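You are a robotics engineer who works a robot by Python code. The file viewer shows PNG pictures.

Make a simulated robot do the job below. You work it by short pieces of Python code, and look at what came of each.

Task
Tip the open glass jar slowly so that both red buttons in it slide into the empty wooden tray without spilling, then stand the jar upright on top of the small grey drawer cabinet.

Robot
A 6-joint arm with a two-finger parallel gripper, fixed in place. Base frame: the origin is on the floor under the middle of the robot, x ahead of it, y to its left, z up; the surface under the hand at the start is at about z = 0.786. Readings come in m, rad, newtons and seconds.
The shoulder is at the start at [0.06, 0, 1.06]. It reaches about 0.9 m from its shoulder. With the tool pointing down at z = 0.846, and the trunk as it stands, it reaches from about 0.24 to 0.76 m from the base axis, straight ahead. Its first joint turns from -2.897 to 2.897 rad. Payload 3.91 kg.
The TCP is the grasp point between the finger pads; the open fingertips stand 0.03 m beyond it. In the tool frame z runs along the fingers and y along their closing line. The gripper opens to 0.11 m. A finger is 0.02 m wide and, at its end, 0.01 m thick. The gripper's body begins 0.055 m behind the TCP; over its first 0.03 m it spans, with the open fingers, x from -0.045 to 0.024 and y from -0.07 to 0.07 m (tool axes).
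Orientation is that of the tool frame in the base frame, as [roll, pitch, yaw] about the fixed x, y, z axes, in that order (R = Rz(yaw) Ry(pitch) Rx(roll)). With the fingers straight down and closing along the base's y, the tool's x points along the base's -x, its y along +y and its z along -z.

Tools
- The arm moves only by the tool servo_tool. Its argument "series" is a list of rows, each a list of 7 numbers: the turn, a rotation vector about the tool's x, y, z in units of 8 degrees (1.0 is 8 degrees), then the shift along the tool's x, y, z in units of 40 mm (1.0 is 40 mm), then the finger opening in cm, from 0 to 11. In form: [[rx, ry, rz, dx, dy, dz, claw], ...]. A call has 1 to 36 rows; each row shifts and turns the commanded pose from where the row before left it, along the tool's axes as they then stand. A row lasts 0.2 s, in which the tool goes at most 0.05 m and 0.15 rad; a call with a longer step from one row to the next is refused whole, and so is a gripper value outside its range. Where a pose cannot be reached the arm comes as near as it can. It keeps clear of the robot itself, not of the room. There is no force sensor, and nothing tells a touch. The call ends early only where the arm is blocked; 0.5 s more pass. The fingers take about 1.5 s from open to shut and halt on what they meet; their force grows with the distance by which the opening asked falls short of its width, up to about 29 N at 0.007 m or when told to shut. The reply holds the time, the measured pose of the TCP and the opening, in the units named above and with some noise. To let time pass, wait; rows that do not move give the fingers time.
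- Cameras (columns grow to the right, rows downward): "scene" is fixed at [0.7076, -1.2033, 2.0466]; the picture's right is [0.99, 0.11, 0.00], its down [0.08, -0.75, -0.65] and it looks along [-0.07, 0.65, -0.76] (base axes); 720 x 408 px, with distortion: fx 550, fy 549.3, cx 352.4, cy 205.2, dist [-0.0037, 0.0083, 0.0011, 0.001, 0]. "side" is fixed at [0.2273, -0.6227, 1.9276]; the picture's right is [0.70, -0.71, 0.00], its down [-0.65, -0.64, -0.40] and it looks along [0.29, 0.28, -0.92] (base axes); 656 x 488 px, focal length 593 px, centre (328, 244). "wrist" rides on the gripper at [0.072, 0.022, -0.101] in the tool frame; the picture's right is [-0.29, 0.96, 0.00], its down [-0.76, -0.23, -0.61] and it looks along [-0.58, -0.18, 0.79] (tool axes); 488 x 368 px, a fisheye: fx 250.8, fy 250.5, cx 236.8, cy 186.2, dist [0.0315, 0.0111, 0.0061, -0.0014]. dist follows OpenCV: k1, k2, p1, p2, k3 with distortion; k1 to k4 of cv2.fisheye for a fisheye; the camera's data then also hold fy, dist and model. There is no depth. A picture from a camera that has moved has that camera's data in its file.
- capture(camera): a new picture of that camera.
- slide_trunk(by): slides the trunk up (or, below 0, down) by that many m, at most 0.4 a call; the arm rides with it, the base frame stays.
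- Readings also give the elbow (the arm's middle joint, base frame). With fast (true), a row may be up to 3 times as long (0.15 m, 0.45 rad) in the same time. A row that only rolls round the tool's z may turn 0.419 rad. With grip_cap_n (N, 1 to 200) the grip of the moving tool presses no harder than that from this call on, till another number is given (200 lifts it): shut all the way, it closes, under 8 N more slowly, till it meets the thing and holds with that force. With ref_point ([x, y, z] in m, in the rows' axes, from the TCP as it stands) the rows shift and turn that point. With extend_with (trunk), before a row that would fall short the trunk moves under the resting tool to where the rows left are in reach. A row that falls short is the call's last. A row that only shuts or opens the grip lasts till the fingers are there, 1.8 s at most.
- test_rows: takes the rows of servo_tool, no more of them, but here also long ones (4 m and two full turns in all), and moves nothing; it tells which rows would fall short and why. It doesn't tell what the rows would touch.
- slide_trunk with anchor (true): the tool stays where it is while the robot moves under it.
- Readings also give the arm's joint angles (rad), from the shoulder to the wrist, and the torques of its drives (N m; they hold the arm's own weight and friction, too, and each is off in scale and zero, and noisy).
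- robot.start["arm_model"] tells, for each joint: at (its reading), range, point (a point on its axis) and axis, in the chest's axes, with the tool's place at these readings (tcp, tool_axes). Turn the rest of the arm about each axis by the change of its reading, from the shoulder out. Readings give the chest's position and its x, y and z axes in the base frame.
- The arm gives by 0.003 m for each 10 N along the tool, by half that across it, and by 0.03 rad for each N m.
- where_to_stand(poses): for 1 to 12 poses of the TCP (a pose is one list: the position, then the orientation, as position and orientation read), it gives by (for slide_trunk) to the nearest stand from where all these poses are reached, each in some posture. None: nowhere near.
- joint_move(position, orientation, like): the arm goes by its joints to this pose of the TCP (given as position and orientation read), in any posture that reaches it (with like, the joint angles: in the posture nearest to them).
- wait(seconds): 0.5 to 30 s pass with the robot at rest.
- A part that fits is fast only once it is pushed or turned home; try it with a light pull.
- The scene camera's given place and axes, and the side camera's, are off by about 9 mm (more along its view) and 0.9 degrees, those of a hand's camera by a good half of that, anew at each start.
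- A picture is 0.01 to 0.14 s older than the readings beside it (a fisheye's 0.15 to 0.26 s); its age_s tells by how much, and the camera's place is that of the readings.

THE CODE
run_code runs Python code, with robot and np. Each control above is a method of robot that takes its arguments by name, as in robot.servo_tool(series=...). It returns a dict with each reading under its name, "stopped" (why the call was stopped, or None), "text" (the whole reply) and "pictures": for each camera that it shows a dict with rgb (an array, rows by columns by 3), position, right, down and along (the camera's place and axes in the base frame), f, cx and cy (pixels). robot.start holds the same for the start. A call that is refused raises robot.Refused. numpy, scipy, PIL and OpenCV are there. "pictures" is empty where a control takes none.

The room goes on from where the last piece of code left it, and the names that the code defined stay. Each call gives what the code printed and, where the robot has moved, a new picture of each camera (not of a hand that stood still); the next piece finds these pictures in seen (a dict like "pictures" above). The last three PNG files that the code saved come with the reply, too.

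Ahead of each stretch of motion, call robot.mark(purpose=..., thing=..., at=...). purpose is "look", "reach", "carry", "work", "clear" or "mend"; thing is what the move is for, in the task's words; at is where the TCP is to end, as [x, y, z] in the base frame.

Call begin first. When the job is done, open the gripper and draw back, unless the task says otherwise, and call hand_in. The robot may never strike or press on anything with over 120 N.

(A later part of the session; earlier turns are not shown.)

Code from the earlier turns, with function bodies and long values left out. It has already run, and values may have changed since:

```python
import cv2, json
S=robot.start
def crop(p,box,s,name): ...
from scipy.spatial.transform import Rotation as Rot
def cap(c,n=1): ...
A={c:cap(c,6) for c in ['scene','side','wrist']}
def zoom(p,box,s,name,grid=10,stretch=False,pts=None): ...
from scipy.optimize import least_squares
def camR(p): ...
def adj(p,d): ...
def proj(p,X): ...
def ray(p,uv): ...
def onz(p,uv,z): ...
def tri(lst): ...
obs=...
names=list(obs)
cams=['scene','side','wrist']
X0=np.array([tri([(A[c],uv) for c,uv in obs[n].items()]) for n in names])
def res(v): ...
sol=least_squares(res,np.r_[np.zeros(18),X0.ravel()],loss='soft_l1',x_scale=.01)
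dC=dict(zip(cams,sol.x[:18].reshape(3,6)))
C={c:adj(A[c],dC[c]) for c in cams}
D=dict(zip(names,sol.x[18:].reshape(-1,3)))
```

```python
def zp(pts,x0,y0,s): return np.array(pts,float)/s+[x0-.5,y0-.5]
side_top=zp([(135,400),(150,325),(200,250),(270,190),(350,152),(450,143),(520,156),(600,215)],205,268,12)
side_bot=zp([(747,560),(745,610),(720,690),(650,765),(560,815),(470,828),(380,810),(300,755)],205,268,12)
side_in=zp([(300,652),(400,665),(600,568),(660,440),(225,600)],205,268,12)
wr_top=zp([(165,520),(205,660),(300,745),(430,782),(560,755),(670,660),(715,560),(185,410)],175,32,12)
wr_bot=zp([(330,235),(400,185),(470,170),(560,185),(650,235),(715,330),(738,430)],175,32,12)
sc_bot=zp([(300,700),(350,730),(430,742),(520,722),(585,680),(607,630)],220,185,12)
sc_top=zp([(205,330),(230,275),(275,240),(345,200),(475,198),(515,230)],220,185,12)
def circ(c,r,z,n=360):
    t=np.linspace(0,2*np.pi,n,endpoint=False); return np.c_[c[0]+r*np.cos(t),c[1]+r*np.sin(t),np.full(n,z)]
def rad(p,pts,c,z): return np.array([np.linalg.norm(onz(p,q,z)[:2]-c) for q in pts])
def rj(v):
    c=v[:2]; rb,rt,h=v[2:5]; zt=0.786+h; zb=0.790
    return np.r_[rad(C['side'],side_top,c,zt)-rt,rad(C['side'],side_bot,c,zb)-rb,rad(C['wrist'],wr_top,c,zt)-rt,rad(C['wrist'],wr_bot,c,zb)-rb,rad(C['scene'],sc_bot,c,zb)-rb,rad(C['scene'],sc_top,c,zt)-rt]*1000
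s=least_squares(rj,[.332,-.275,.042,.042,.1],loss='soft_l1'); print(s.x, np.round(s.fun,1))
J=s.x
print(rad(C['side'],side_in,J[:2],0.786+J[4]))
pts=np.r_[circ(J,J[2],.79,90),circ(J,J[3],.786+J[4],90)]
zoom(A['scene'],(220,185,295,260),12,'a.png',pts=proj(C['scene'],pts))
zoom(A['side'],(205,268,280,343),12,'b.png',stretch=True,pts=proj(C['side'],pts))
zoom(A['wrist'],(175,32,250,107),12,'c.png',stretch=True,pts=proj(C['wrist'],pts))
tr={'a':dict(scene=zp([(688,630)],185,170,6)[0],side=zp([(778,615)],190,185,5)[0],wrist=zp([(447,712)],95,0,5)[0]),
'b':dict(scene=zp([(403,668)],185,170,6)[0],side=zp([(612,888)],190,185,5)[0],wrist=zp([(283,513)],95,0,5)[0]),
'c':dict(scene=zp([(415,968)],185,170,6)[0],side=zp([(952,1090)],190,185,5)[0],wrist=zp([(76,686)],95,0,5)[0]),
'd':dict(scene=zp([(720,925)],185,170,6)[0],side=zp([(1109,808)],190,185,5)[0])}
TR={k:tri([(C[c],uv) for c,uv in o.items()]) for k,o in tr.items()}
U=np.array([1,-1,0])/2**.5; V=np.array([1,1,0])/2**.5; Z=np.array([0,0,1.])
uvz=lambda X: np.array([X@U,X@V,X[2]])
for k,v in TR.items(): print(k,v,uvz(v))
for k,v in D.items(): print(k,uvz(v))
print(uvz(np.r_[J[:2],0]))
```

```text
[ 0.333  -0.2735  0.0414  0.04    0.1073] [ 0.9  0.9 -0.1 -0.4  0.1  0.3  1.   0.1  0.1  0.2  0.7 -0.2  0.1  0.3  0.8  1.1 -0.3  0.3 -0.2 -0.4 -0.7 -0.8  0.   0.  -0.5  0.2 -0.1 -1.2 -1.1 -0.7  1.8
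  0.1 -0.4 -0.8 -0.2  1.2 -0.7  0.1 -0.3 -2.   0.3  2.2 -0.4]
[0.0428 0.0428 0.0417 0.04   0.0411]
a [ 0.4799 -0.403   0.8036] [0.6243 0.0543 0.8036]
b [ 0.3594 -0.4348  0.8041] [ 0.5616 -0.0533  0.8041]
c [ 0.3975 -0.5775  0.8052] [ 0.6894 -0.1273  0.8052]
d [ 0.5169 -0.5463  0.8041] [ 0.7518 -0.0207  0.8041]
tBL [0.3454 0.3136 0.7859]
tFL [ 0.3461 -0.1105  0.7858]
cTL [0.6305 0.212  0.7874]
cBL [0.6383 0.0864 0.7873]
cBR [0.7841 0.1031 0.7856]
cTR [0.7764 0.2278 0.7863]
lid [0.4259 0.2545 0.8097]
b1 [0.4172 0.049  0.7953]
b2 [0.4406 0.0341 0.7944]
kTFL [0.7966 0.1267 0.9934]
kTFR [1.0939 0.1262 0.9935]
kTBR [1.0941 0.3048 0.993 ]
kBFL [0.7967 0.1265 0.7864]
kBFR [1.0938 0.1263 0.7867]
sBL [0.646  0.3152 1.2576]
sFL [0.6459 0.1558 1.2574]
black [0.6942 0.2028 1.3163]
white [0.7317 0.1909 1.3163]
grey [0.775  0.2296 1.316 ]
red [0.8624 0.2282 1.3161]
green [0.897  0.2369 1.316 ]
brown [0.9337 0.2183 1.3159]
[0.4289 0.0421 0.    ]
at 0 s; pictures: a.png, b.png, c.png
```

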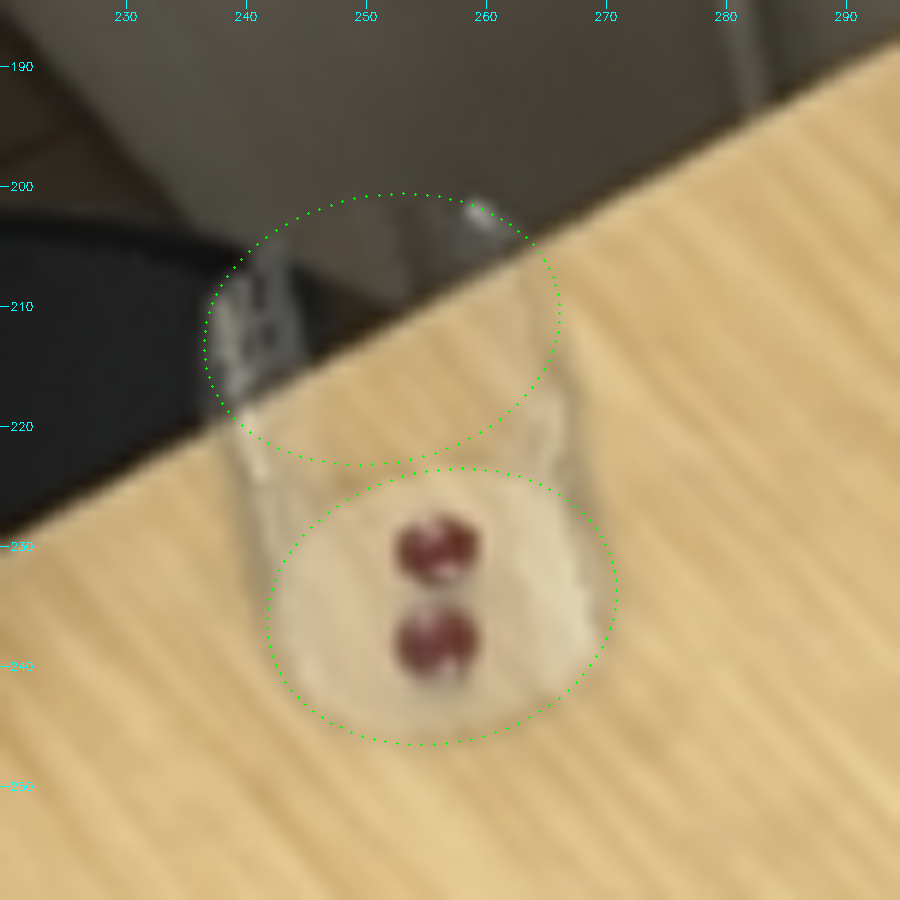

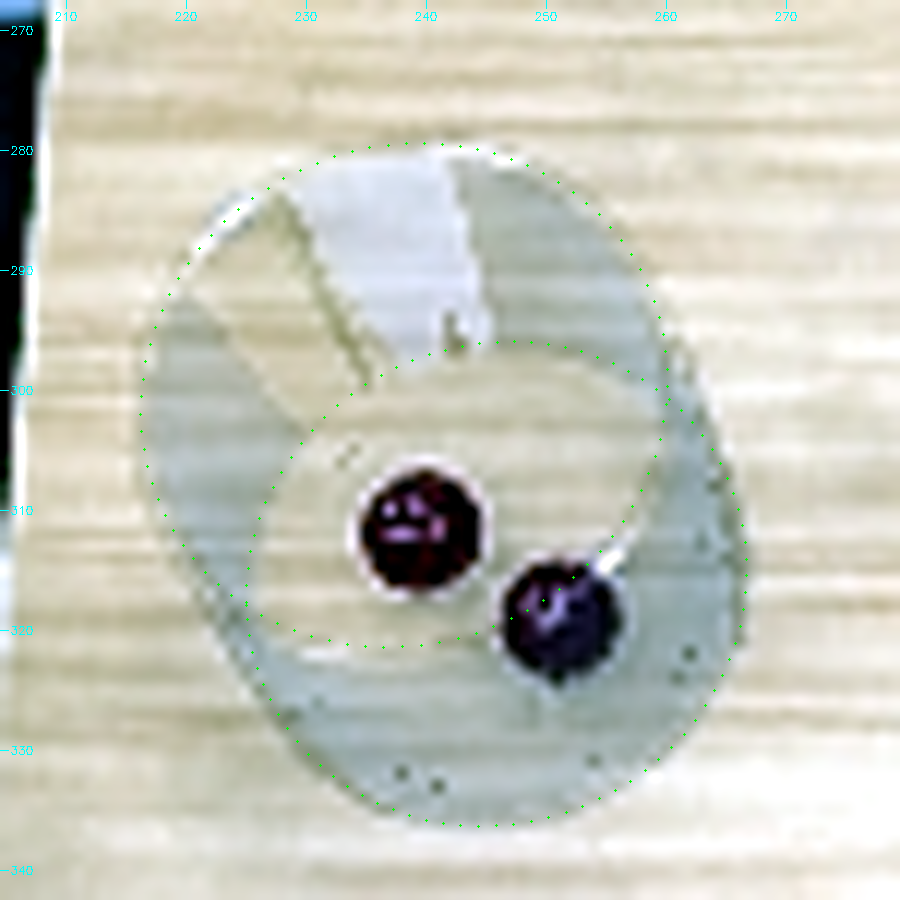

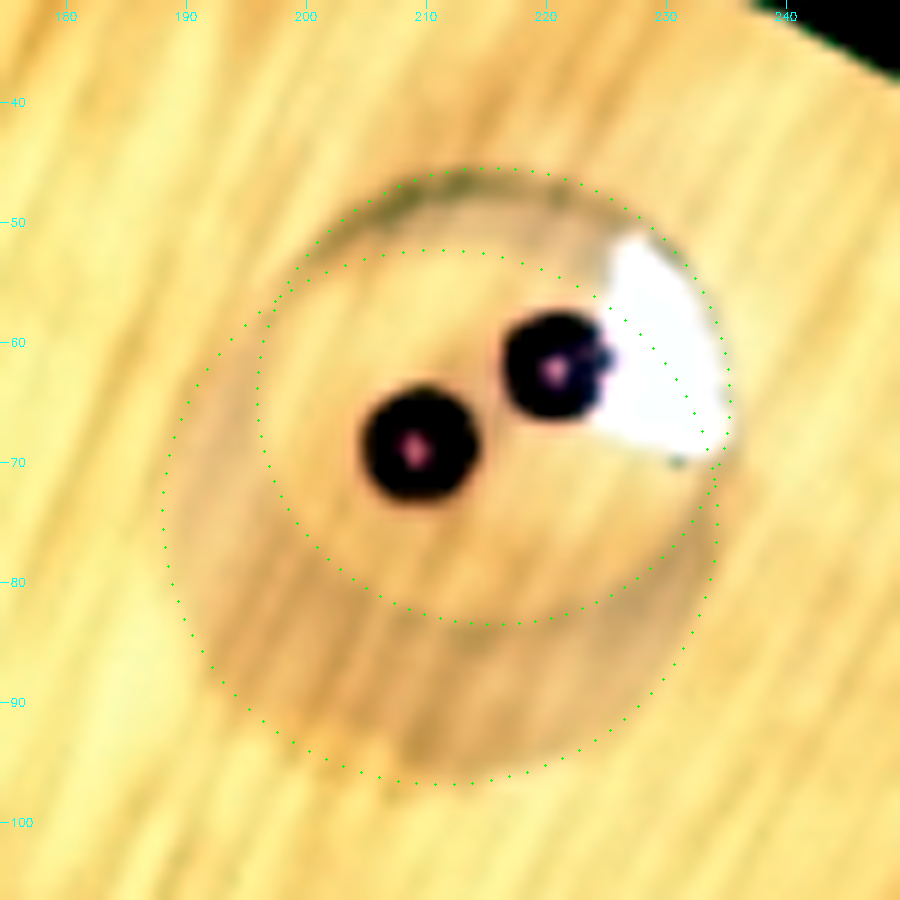

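```python
AM=S['arm_model']; q_at=np.array(AM['at']); PT=np.array(AM['point']); AX=np.array(AM['axis']); RG=np.array(AM['range'])
act=[0,1,3,4,5,6]
def fk(q,ch=np.array([0.0013,-0.0002,1.06]),full=False):
    R=np.eye(3); t=np.zeros(3); pts=[]; axs=[]
    for i in act:
        pts.append(R@PT[i]+t+ch); a=AX[i]/np.linalg.norm(AX[i]); axs.append(R@a)
        Ri=Rot.from_rotvec(a*(q[i]-q_at[i])).as_matrix(); ti=PT[i]-Ri@PT[i]
        t=R@ti+t; R=R@Ri
    p=R@np.array(AM['tcp'])+t+ch; Rt=R@np.array(AM['tool_axes']).T
    return (p,Rt,np.array(pts),np.array(axs)) if full else (p,Rt)
def ik(p,R,q0,ch=np.array([0.0013,-0.0002,1.06])):
    q=np.array(q0,float)
    for it in range(60):
        pp,RR,pts,axs=fk(q,ch,True)
        e=np.r_[p-pp,Rot.from_matrix(R@RR.T).as_rotvec()*0.3]
        if np.linalg.norm(e)<1e-5: break
        Jm=np.r_[np.cross(axs,pp-pts).T,axs.T*0.3]
        dq=Jm.T@np.linalg.solve(Jm@Jm.T+1e-5*np.eye(6),e); dq*=min(1,0.3/np.abs(dq).max())
        q[act]+=dq
    return q,np.linalg.norm(e)
W=lambda u,v,z: u*U+v*V+z*Z
def toolR(head,alpha,roll=0):
    h=np.cos(np.radians(head))*U+np.sin(np.radians(head))*V; a=np.radians(alpha)
    z=np.cos(a)*h-np.sin(a)*Z; x=np.cos(a)*Z+np.sin(a)*h
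    return np.c_[x,np.cross(z,x),z]@Rot.from_rotvec([0,0,np.radians(roll)]).as_matrix()
def pose(r): return np.array(r['position']),Rot.from_euler('xyz',r['orientation']).as_matrix()
p0,R0=pose(S); q0=np.array(S['joint angles'])
for uv in [(110,305),(100,325),(40,222),(20,217),(0,410)]:
    print('plat',uv,[uvz(onz(C['side'],uv,z)) for z in (0.84,0.89)])
for uv in [(113,160),(200,172),(228,135)]:
    print('platS',uv,[uvz(onz(C['scene'],uv,z)) for z in (0.84,0.89)])
print('yarn',uvz(tri([(C['side'],(452,383)),(C['scene'],(298,363))])))
print('white corner',uvz(tri([(C['side'],(189,403)),(C['scene'],(190,247))])))
print('machine',uvz(onz(C['side'],(560,485),0.8)),uvz(onz(C['scene'],(147,383),1.0)))
from scipy.spatial.transform import Slerp
def chain(keys,q,n=20,ch=np.array([0.0013,-0.0002,1.06])):
    for (pa,Ra),(pb,Rb) in zip(keys[:-1],keys[1:]):
        sl=Slerp([0,1],Rot.from_matrix([Ra,Rb])); qs=[]
        for s in np.linspace(0,1,n+1):
            q,e=ik(pa+(pb-pa)*s,sl(s).as_matrix(),q,ch); qs.append(q)
        qs=np.array(qs); pts=fk(q,ch,True)[2]
        print(np.round(q,2),'err %.4f'%e,'min|q6| %.2f'%np.abs(qs[:,5]).min(),'maxstep %.2f'%np.abs(np.diff(qs,axis=0)).max(),'wrist',uvz(pts[4]),'elbow',uvz(pts[2]))
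    return q
al=20
g=W(.429,.042,.84)
keys=[(p0,R0),(W(.39,.01,.95),toolR(40,al)),(g,toolR(40,al)),(W(.68,-.05,.9),toolR(25,al)),(W(.68,-.05,.88),toolR(25,al,-140)),(W(.68,-.05,.92),toolR(25,al)),(W(.76,.1,1.08),toolR(30,al)),(W(.87,.2,1.047),toolR(30,al))]
chain(keys,q0)
```

```text
plat (110, 305) [array([0.1746, 0.0499, 0.84  ]), array([0.1942, 0.0345, 0.89  ])]
plat (100, 325) [array([0.1613, 0.0106, 0.84  ]), array([ 0.1815, -0.0031,  0.89  ])]
plat (40, 222) [array([0.0064, 0.226 , 0.84  ]), array([0.0338, 0.2025, 0.89  ])]
plat (20, 217) [array([-0.0367,  0.2374,  0.84  ]), array([-0.0074,  0.2134,  0.89  ])]
plat (0, 410) [array([ 0.0052, -0.1453,  0.84  ]), array([ 0.0326, -0.1518,  0.89  ])]
platS (113, 160) [array([-0.0605, -0.162 ,  0.84  ]), array([-0.002 , -0.1696,  0.89  ])]
platS (200, 172) [array([0.1545, 0.0226, 0.84  ]), array([0.2042, 0.0073, 0.89  ])]
platS (228, 135) [array([0.0634, 0.1737, 0.84  ]), array([0.1168, 0.1521, 0.89  ])]
yarn [ 0.8247 -0.0912  0.8   ]
white corner [ 0.3239 -0.1216  0.7594]
machine [ 0.9997 -0.2691  0.8   ] [ 0.7578 -0.3849  1.    ]
[ 1.45  0.71  0.    2.23 -1.44 -1.19 -2.93] err 0.0000 min|q6| 0.09 maxstep 0.69 wrist [ 0.2425 -0.1139  1.02  ] elbow [ 0.2125 -0.0902  1.3552]
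[ 1.27  1.13  0.    2.07 -1.16 -1.24 -3.19] err 0.0000 min|q6| 1.19 maxstep 0.02 wrist [ 0.2814 -0.0819  0.91  ] elbow [ 0.3228 -0.1035  1.2441]
[ 1.15  1.1   0.    1.38 -1.14 -0.83 -2.5 ] err 0.0000 min|q6| 0.83 maxstep 0.04 wrist [ 0.5054 -0.1315  0.9701] elbow [ 0.3336 -0.0665  1.253 ]
[ 1.15  1.14  0.    1.36 -1.12 -0.84 -4.98] err 0.0000 min|q6| 0.83 maxstep 0.12 wrist [ 0.5055 -0.1315  0.9501] elbow [ 0.3417 -0.0696  1.2384]
[ 1.15  1.05  0.    1.39 -1.17 -0.82 -2.46] err 0.0000 min|q6| 0.82 maxstep 0.13 wrist [ 0.5054 -0.1315  0.9901] elbow [ 0.3251 -0.0633  1.2669]
[ 0.86  0.87  0.    1.13 -1.54 -0.55 -1.83] err 0.0000 min|q6| 0.55 maxstep 0.05 wrist [0.5932 0.0036 1.1501] elbow [0.3014 0.0246 1.318 ]
[ 0.69  1.25  0.    0.49 -2.03 -0.45 -1.22] err 0.0000 min|q6| 0.45 maxstep 0.05 wrist [0.7032 0.1037 1.1172] elbow [0.3783 0.0738 1.2027]
at 0 s; pictures: none, as the robot has not moved
```

```python
def rows_from(poses,pc,Rc,claw):
    rows=[]
    for i,(p,R) in enumerate(poses):
        d=Rc.T@(p-pc)/0.04; r=Rot.from_matrix(Rc.T@R).as_rotvec()/np.radians(8)
        rows.append([float(x) for x in np.r_[r,d,claw[i] if np.ndim(claw) else claw]]); pc,Rc=p,R
    return rows
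def ease(n,a=0.3):
    t=(np.arange(n)+.5)/n; v=np.minimum(1,np.minimum(t/a,(1-t)/a)); v=np.sin(v*np.pi/2)**1.5
    return np.cumsum(v)/v.sum()
def stat(rows):
    r=np.array(rows); print(len(r),'rows; max turn %.3f rad, max shift %.3f m'%(np.linalg.norm(r[:,:3],axis=1).max()*np.radians(8),np.linalg.norm(r[:,3:6],axis=1).max()*.04))
HG=45; al=20
Rg=toolR(HG,al); hd=np.cos(np.radians(HG))*U+np.sin(np.radians(HG))*V
pg=np.r_[J[:2],0.837]-0.006*hd
ppre=pg-0.10*Rg[:,2]+0.02*Z
qpre,e=ik(ppre,Rg,[1.45,.71,0,2.23,1.7,1.19,.2]); print(qpre,e)
keys=[(ppre,Rg),(pg,Rg),(W(.68,-.05,.9),toolR(25,al)),(W(.68,-.05,.88),toolR(25,al,-160)),(W(.68,-.05,.92),toolR(25,al)),(W(.76,.1,1.08),toolR(30,al)),(W(.87,.2,1.047),toolR(30,al))]
chain(keys,qpre)
qs0,_=ik(p0,R0,q0)
path=[]
for s in ease(26):
    q=qs0+(qpre-qs0)*s; p,R,pts,_=fk(q,full=True); path.append((p,R))
    print(np.round(s,2),uvz(p),'tip',uvz(p+.03*R[:,2]),'wrist',uvz(pts[4]),'cam',uvz(p+R@[.072,.022,-.101]))
rows=rows_from(path,p0,R0,11); stat(rows)
t=robot.test_rows(series=rows); print(t['text'])
```

```text
[1.647  0.9414 0.     2.1186 1.4653 1.229  0.0862] 7.43984779318969e-07
[ 1.31  1.13  0.    2.02  1.84  1.22 -0.01] err 0.0000 min|q6| 1.22 maxstep 0.02 wrist [ 0.2884 -0.0983  0.9071] elbow [ 0.3173 -0.1152  1.2428]
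[1.15 1.1  0.   1.38 2.   0.83 0.64] err 0.0000 min|q6| 0.83 maxstep 0.04 wrist [ 0.5054 -0.1313  0.9701] elbow [ 0.3335 -0.0666  1.2531]
[ 1.15  1.14  0.    1.36  2.02  0.84 -2.19] err 0.0000 min|q6| 0.83 maxstep 0.14 wrist [ 0.5054 -0.1314  0.9502] elbow [ 0.3416 -0.0696  1.2385]
[1.15 1.05 0.   1.39 1.97 0.82 0.68] err 0.0000 min|q6| 0.82 maxstep 0.14 wrist [ 0.5054 -0.1313  0.9901] elbow [ 0.325  -0.0633  1.2669]
[0.86 0.87 0.   1.13 1.6  0.56 1.31] err 0.0000 min|q6| 0.56 maxstep 0.05 wrist [0.5931 0.0037 1.15  ] elbow [0.3014 0.0246 1.3181]
[0.69 1.25 0.   0.49 1.11 0.45 1.92] err 0.0000 min|q6| 0.45 maxstep 0.05 wrist [0.7031 0.1037 1.117 ] elbow [0.3782 0.0738 1.2027]
0.0 [0.391  0.0725 1.2269] tip [0.3909 0.0726 1.1969] wrist [0.3917 0.0718 1.4319] cam [0.3248 0.0369 1.328 ]
0.01 [0.3917 0.0723 1.2222] tip [0.3913 0.0727 1.1922] wrist [0.3945 0.0692 1.4272] cam [0.3261 0.0364 1.3236]
0.03 [0.3929 0.0718 1.2127] tip [0.3918 0.073  1.1828] wrist [0.4001 0.0636 1.4175] cam [0.3285 0.0354 1.3147]
0.06 [0.3944 0.071  1.1983] tip [0.3924 0.0733 1.1684] wrist [0.4081 0.0546 1.4022] cam [0.3319 0.0337 1.301 ]
0.09 [0.3959 0.0697 1.1795] tip [0.3927 0.0738 1.1499] wrist [0.4174 0.042  1.3815] cam [0.3356 0.0312 1.2832]
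0.14 [0.3968 0.0681 1.1577] tip [0.3924 0.0742 1.1287] wrist [0.4265 0.0259 1.3561] cam [0.339  0.0281 1.2623]
0.19 [0.397  0.0661 1.1347] tip [0.3916 0.0747 1.1065] wrist [0.4338 0.0071 1.3275] cam [0.3416 0.0246 1.24  ]
0.24 [0.3964 0.0639 1.1121] tip [0.3903 0.0752 1.085 ] wrist [ 0.4382 -0.013   1.2975] cam [0.3433 0.0209 1.2179]
0.29 [0.3955 0.0615 1.0911] tip [0.3891 0.0754 1.0652] wrist [ 0.4391 -0.0333  1.2675] cam [0.3443 0.0172 1.1973]
0.34 [0.3943 0.0589 1.0716] tip [0.3881 0.0753 1.0473] wrist [ 0.4368 -0.0533  1.2379] cam [0.3448 0.0133 1.1781]
0.4 [0.3931 0.0558 1.0536] tip [0.3875 0.0746 1.0309] wrist [ 0.4313 -0.0725  1.2088] cam [0.345  0.0092 1.1603]
0.45 [0.3919 0.0523 1.0369] tip [0.3874 0.0732 1.0159] wrist [ 0.4227 -0.0908  1.1804] cam [0.3452 0.0048 1.1438]
0.5 [0.3909 0.0481 1.0213] tip [0.3879 0.0709 1.002 ] wrist [ 0.4114 -0.1077  1.1529] cam [ 0.3454 -0.0003  1.1283]
0.55 [0.3899 0.0432 1.0066] tip [0.3887 0.0675 0.989 ] wrist [ 0.3976 -0.1229  1.1265] cam [ 0.3457 -0.0061  1.1137]
0.6 [0.3889 0.0374 0.9925] tip [0.3899 0.0628 0.9766] wrist [ 0.3815 -0.1363  1.1013] cam [ 0.346  -0.0129  1.0998]
0.66 [0.3876 0.0306 0.979 ] tip [0.3911 0.0567 0.9646] wrist [ 0.3635 -0.1476  1.0774] cam [ 0.3462 -0.0207  1.0863]
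0.71 [0.386  0.023  0.9657] tip [0.3921 0.0493 0.9527] wrist [ 0.3438 -0.1567  1.0549] cam [ 0.3459 -0.0296  1.073 ]
0.76 [0.3837 0.0146 0.9526] tip [0.3926 0.0406 0.9407] wrist [ 0.323  -0.1635  1.034 ] cam [ 0.345  -0.0396  1.0595]
0.81 [0.3805 0.0055 0.9394] tip [0.3921 0.0309 0.9284] wrist [ 0.3013 -0.1679  1.0149] cam [ 0.3432 -0.0505  1.0459]
0.86 [ 0.3764 -0.0036  0.9268] tip [0.3904 0.0207 0.9163] wrist [ 0.2801 -0.1699  0.9983] cam [ 0.3402 -0.0617  1.0325]
0.91 [ 0.3716 -0.0119  0.9153] tip [0.3878 0.0112 0.9051] wrist [ 0.261  -0.1698  0.9848] cam [ 0.3364 -0.0721  1.0202]
0.94 [ 0.3669 -0.0187  0.9057] tip [0.3847 0.0033 0.8957] wrist [ 0.2453 -0.1686  0.9748] cam [ 0.3322 -0.0808  1.0097]
0.97 [ 0.3628 -0.0237  0.8986] tip [ 0.3817 -0.0027  0.8884] wrist [ 0.2336 -0.167   0.9678] cam [ 0.3285 -0.0873  1.0017]
0.99 [ 0.3599 -0.0268  0.8939] tip [ 0.3795 -0.0065  0.8837] wrist [ 0.2262 -0.1656  0.9637] cam [ 0.3257 -0.0915  0.9965]
1.0 [ 0.3585 -0.0283  0.8916] tip [ 0.3784 -0.0083  0.8814] wrist [ 0.2226 -0.1649  0.9617] cam [ 0.3243 -0.0935  0.9939]
1.0 [ 0.3582 -0.0286  0.8912] tip [ 0.3781 -0.0087  0.8809] wrist [ 0.2219 -0.1647  0.9613] cam [ 0.3241 -0.0938  0.9934]
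26 rows; max turn 0.181 rad, max shift 0.023 m
every row is in reach
at 0 s; pictures: scene, wrist, side
```

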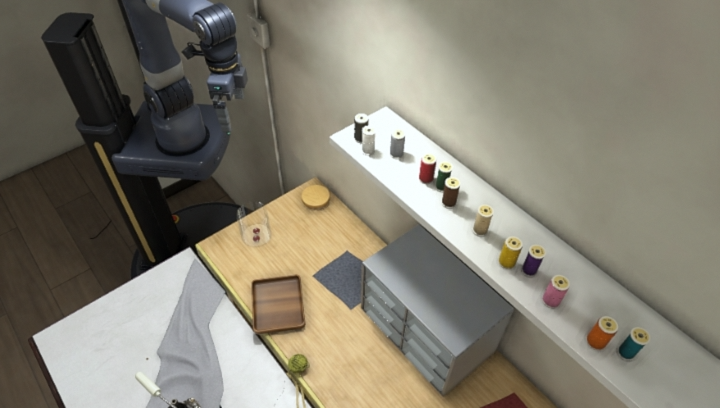

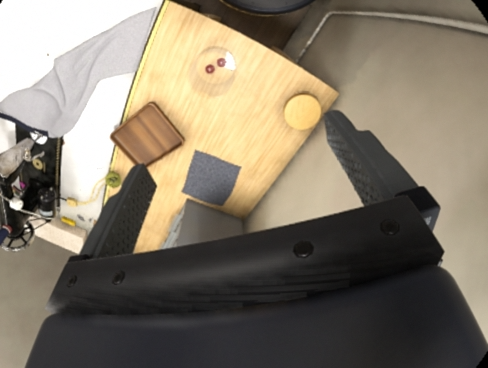

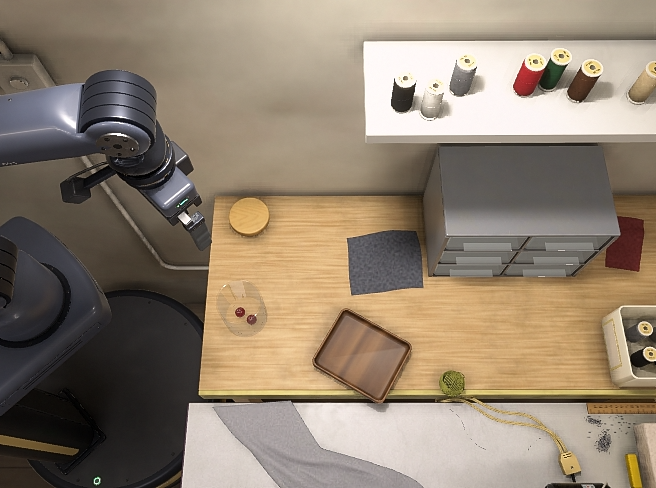

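```python
def boxpts(x,y,z,st=0.005):
    g=[np.linspace(a,b,max(2,int((b-a)/st)+1)) for a,b in (x,y,z)]
    G=np.array(np.meshgrid(*g)).reshape(3,-1).T
    m=np.zeros(len(G),bool)
    for i,(a,b) in enumerate((x,y,z)): m|=np.isclose(G[:,i],a)|np.isclose(G[:,i],b)
    return G[m]
def hand(w):
    h=w/2
    return np.r_[boxpts((-.01,.01),(h,h+.011),(0,.03)),boxpts((-.01,.01),(-h-.011,-h),(0,.03)),
      boxpts((-.012,.012),(h,h+.016),(-.055,0)),boxpts((-.012,.012),(-h-.016,-h),(-.055,0)),
      boxpts((-.045,.024),(-.07,.07),(-.085,-.055),.01),boxpts((-.05,.04),(-.07,.07),(-.13,-.085),.01),
      boxpts((.052,.097),(0,.044),(-.128,-.085),.01)]
def dcyl(P,c,r,z0,z1):
    a=np.linalg.norm(P[:,:2]-c[:2],axis=1)-r; b=np.maximum(z0-P[:,2],P[:,2]-z1)
    return np.hypot(np.maximum(a,0),np.maximum(b,0))+np.minimum(np.maximum(a,b),0)
def dbox(P,lo,hi):
    Q=np.c_[P@U,P@V,P[:,2]]; d=np.maximum(np.array(lo)-Q,Q-np.array(hi))
    return np.linalg.norm(np.maximum(d,0),axis=1)+np.minimum(d.max(1),0)
H11=hand(.11)
ppre=pg-0.11*Rg[:,2]+0.015*Z
qpre,e=ik(ppre,Rg,qpre)
path=[]; q=qs0
ss=ease(32,.22)
for s in ss:
    p,R=fk(qs0+(qpre-qs0)*s)
    p=p+np.sin(np.pi*s**1.5)*(-0.03*V+0.015*Z)
    q,e=ik(p,R,q); path.append((p,R)); P=p+H11@R.T
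    print(np.round(s,2),uvz(p),np.round(q,2),'jar %.3f'%dcyl(P,J,.042,.786,.895).min())
rows=rows_from(path,p0,R0,11); stat(rows)
t=robot.test_rows(series=rows); print(t['text'])
```

```text
0.0 [0.391  0.0725 1.227 ] [ 0.7   0.12  0.    1.35  0.    1.68 -0.7 ] jar 0.302
0.01 [0.3916 0.0721 1.223 ] [ 0.71  0.12  0.    1.35  0.01  1.68 -0.7 ] jar 0.297
0.02 [0.3927 0.0711 1.2151] [ 0.73  0.13  0.    1.36  0.03  1.67 -0.68] jar 0.287
0.05 [0.3941 0.0694 1.2031] [ 0.75  0.15  0.    1.38  0.07  1.66 -0.67] jar 0.272
0.08 [0.3955 0.0668 1.188 ] [ 0.78  0.18  0.    1.4   0.11  1.65 -0.65] jar 0.254
0.11 [0.3966 0.0633 1.1708] [ 0.82  0.21  0.    1.43  0.16  1.64 -0.62] jar 0.233
0.15 [0.3971 0.0592 1.1532] [ 0.86  0.24  0.    1.45  0.21  1.63 -0.6 ] jar 0.211
0.19 [0.3971 0.0547 1.1364] [ 0.91  0.27  0.    1.48  0.27  1.61 -0.57] jar 0.190
0.23 [0.3967 0.05   1.1206] [ 0.95  0.3   0.    1.51  0.32  1.6  -0.54] jar 0.171
0.27 [0.3959 0.0451 1.1057] [ 0.99  0.34  0.    1.53  0.37  1.59 -0.51] jar 0.153
0.31 [0.3949 0.04   1.0917] [ 1.04  0.37  0.    1.56  0.43  1.58 -0.48] jar 0.136
0.34 [0.3938 0.0349 1.0785] [ 1.08  0.4   0.    1.58  0.48  1.57 -0.45] jar 0.122
0.38 [0.3926 0.0296 1.0661] [ 1.12  0.43  0.    1.6   0.53  1.56 -0.42] jar 0.108
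0.42 [0.3914 0.0242 1.0544] [ 1.17  0.46  0.    1.63  0.58  1.55 -0.38] jar 0.097
0.46 [0.3902 0.0188 1.0433] [ 1.21  0.5   0.    1.65  0.63  1.54 -0.35] jar 0.088
0.5 [0.389  0.0134 1.0325] [ 1.25  0.53  0.    1.68  0.68  1.53 -0.31] jar 0.080
0.54 [0.3879 0.008  1.0222] [ 1.29  0.56  0.    1.71  0.73  1.51 -0.27] jar 0.074
0.58 [0.3867 0.0027 1.012 ] [ 1.33  0.59  0.    1.73  0.78  1.5  -0.23] jar 0.070
0.62 [ 0.3854 -0.0025  1.0019] [ 1.37  0.62  0.    1.76  0.83  1.48 -0.19] jar 0.066
0.66 [ 0.384  -0.0075  0.9917] [ 1.41  0.65  0.    1.79  0.88  1.46 -0.16] jar 0.062
0.69 [ 0.3824 -0.0123  0.9814] [ 1.44  0.68  0.    1.82  0.94  1.44 -0.12] jar 0.059
0.73 [ 0.3805 -0.0168  0.9709] [ 1.48  0.71  0.    1.85  0.99  1.42 -0.08] jar 0.057
0.77 [ 0.3781 -0.0209  0.9601] [ 1.51  0.74  0.    1.89  1.05  1.39 -0.05] jar 0.055
0.81 [ 0.3753 -0.0246  0.949 ] [ 1.54  0.77  0.    1.92  1.1   1.36 -0.01] jar 0.054
0.85 [ 0.3719 -0.0278  0.9374] [1.57 0.8  0.   1.96 1.17 1.33 0.01] jar 0.049
0.89 [ 0.3678 -0.0305  0.9257] [1.6  0.84 0.   2.   1.23 1.31 0.04] jar 0.043
0.92 [ 0.3635 -0.0325  0.9145] [1.63 0.87 0.   2.04 1.29 1.28 0.06] jar 0.044
0.95 [ 0.3592 -0.0338  0.9048] [1.65 0.9  0.   2.07 1.34 1.26 0.07] jar 0.045
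0.98 [ 0.3556 -0.0346  0.8974] [1.67 0.92 0.   2.09 1.39 1.25 0.08] jar 0.048
0.99 [ 0.3531 -0.035   0.8925] [1.68 0.94 0.   2.11 1.42 1.24 0.08] jar 0.051
1.0 [ 0.3518 -0.0352  0.8901] [1.68 0.95 0.   2.11 1.43 1.23 0.08] jar 0.053
1.0 [ 0.3516 -0.0352  0.8896] [1.68 0.95 0.   2.11 1.43 1.23 0.08] jar 0.053
32 rows; max turn 0.135 rad, max shift 0.018 m
every row is in reach
at 0 s; pictures: scene, wrist, side
```

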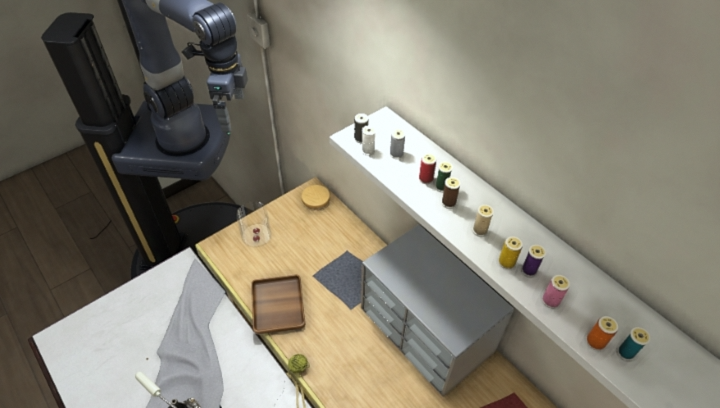

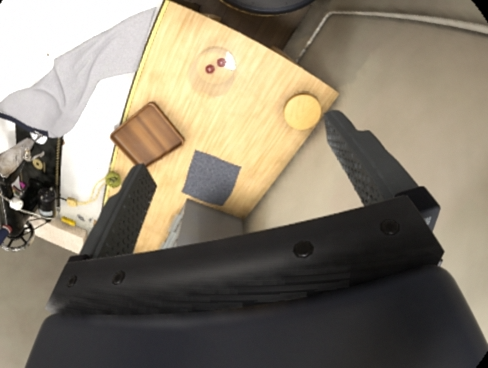

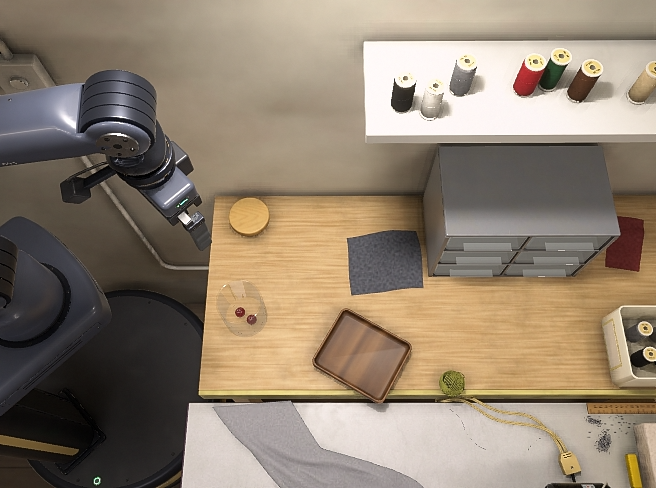

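```python
robot.mark(purpose="reach",thing="open glass jar",at=[float(x) for x in ppre])
r=robot.servo_tool(series=rows); print(r['text'])
pc,Rc=path[-1]; pm,Rm=pose(r); print('err',pm-pc,Rot.from_matrix(Rc.T@Rm).as_rotvec())
```

```text
time: 6.9
position: [0.2229, -0.2756, 0.8891]
orientation: [3.14, -1.225, 0.005]
gripper_width: 0.1101
joint angles: [1.679, 0.951, 0.0, 2.108, 1.431, 1.236, 0.086]
joint torques: [0.44, -15.08, 0.03, 1.06, 0.06, 0.9, -0.05]
elbow: [0.0306, -0.2763, 1.2965]
joints allow a turn about the tool's z of: [2.793, -2.967]
trunk travel left (down, up): [-0.5, 0.09]
chest position: [-0.0003, -0.0014, 1.0591]
chest axes: [[1.0, 0.0, 0.0003], [0.0, 1.0, 0.0005], [-0.0003, -0.0005, 1.0]]
err [-0.0008 -0.0021 -0.0005] [ 0.0031  0.0033 -0.0017]
at 7 s; pictures: scene, wrist, side
```

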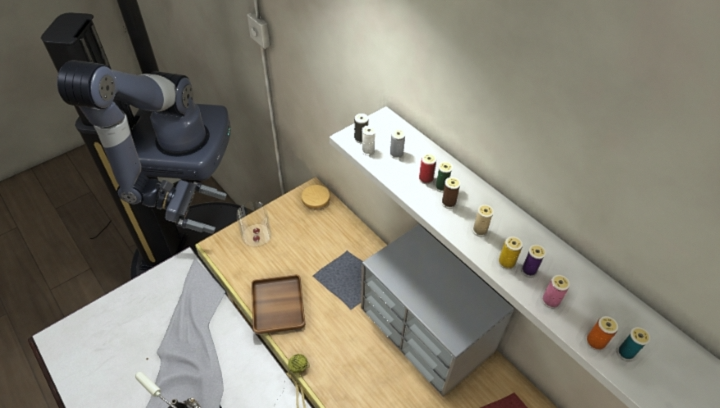

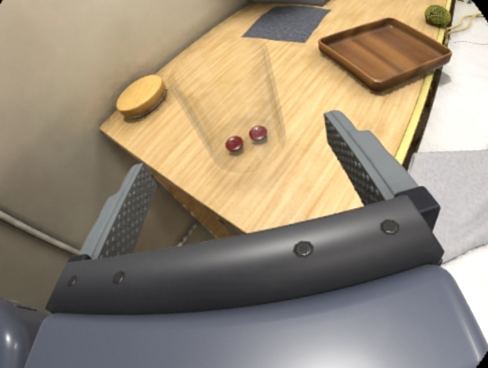

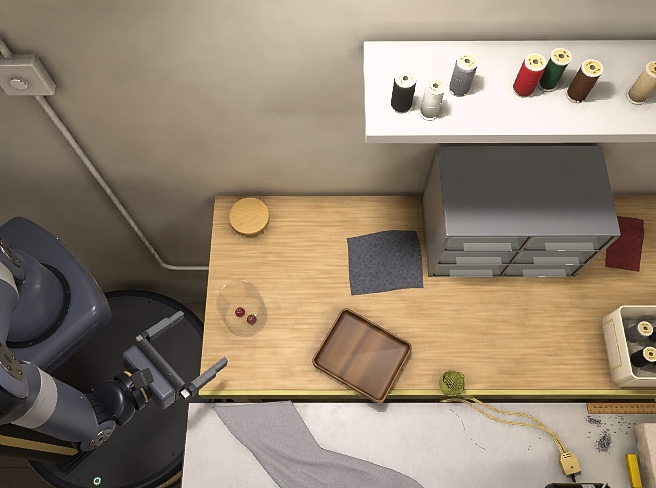

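```python
B={c:cap(c,6) for c in ['scene','side','wrist']}
w2=adj(B['wrist'],dC['wrist'])
pts=np.r_[circ(J,J[2],.79,90),circ(J,J[3],.786+J[4],90),[D[n] for n in ['b1','b2','tBL','lid','cTL','cBL','cBR']],list(TR.values())]
zoom(B['wrist'],(150,15,310,185),6,'a.png',stretch=True,pts=proj(w2,pts))
zoom(B['wrist'],(150,15,310,185),6,'b.png',stretch=True)
zoom(B['wrist'],(90,0,470,160),4,'c.png',pts=proj(w2,pts))
print({n:proj(w2,D[n])[0] for n in ['b1','b2','tBL','lid','cTL','cBL','cBR']})
```

```text
{'b1': array([237.3326, 147.8533]), 'b2': array([261.1317, 138.0253]), 'tBL': array([ 99.8853, 131.8513]), 'lid': array([140.5708,  96.117 ]), 'cTL': array([242.5962,  40.9252]), 'cBL': array([306.0108,  47.7065]), 'cBR': array([332.1885,  14.7573])}
at 7 s; pictures: a.png, b.png, c.png
```

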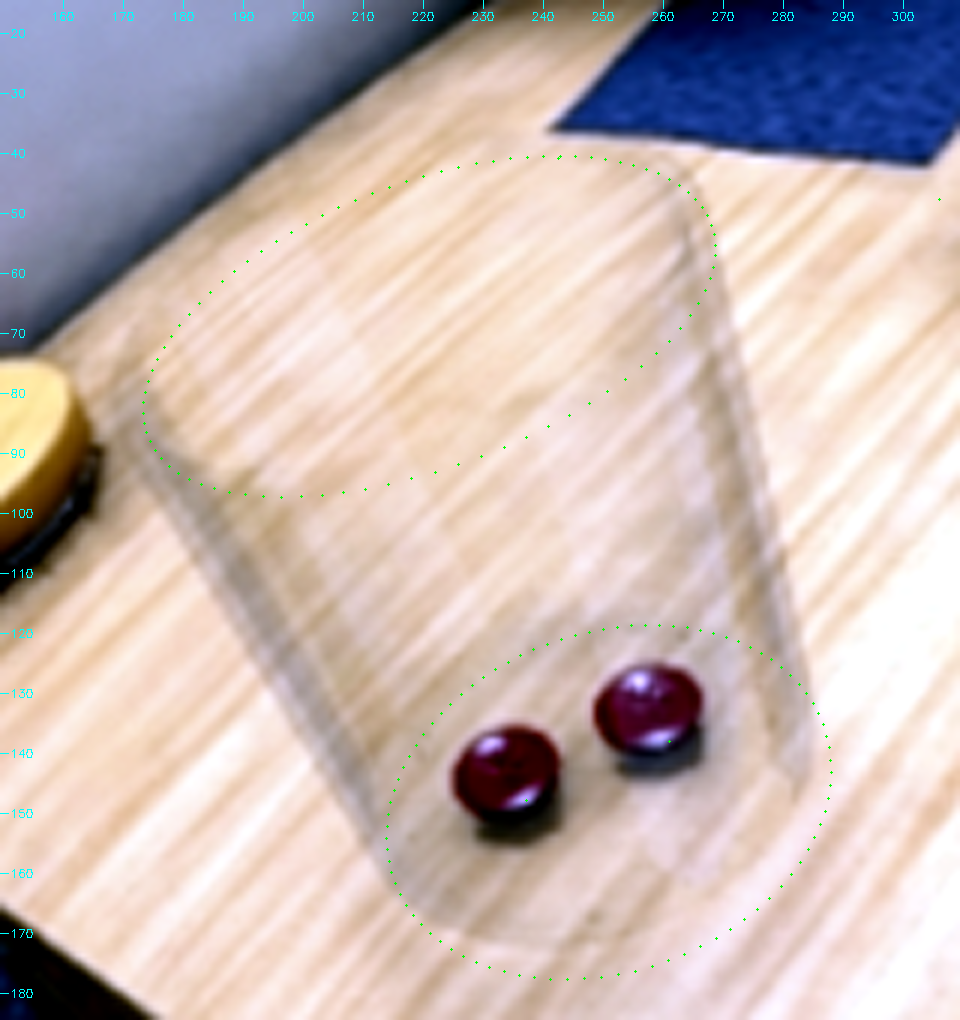

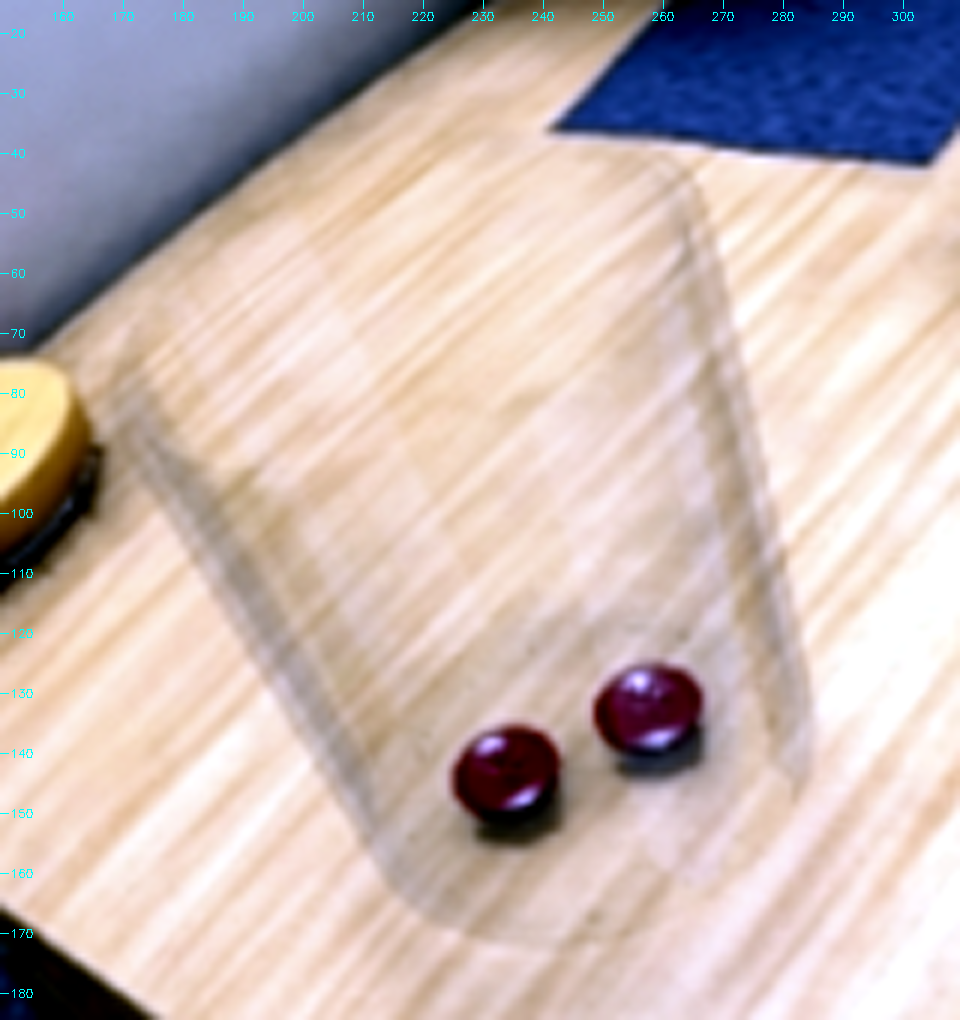

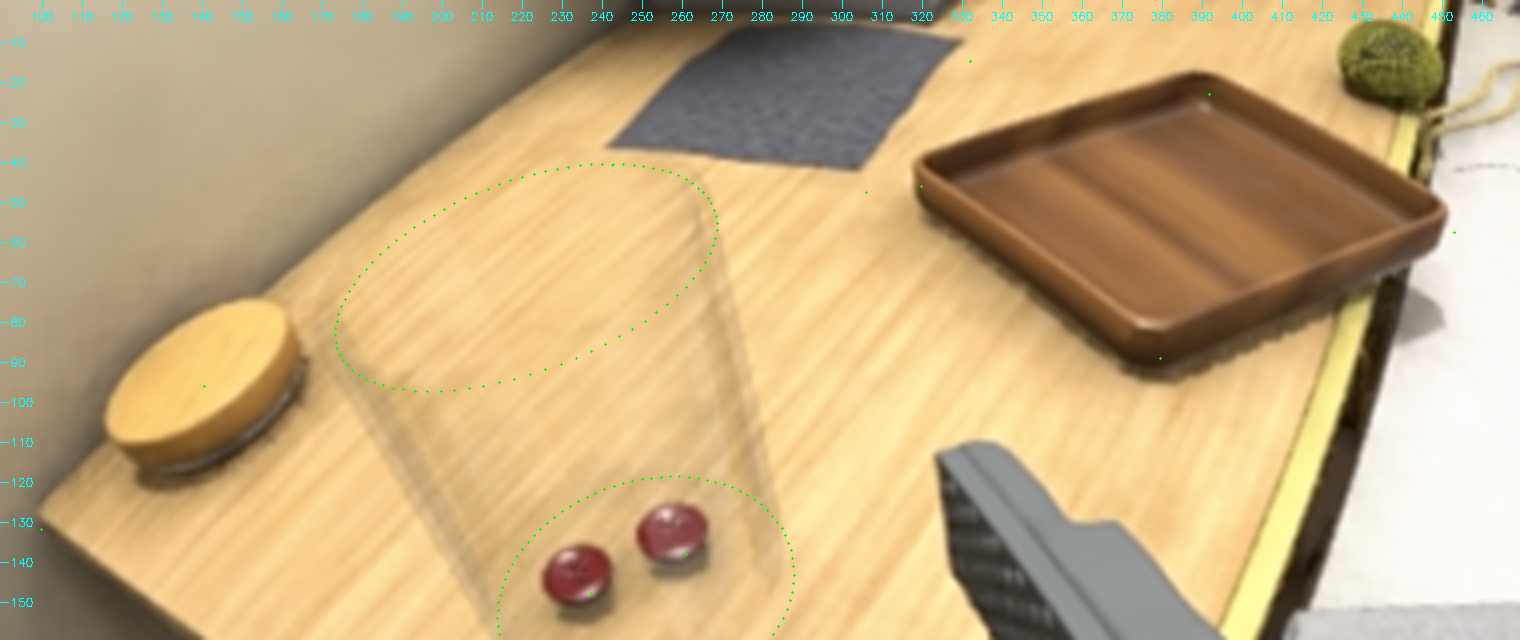

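```python
pB,RB=pose(r)
tips=np.array([[x,y,.03] for x in(-.01,0,.01) for y in (-.055,-.065,.055,.065)])
zoom(B['side'],(115,300,240,415),9,'a.png',pts=proj(C['side'],pB+tips@RB.T))
zoom(B['scene'],(150,170,240,245),12,'b.png',pts=proj(C['scene'],pB+tips@RB.T))
zoom(B['wrist'],(60,95,450,275),4,'c.png',pts=proj(w2,pB+tips@RB.T))
```

```text
at 7 s; pictures: a.png, b.png, c.png
```

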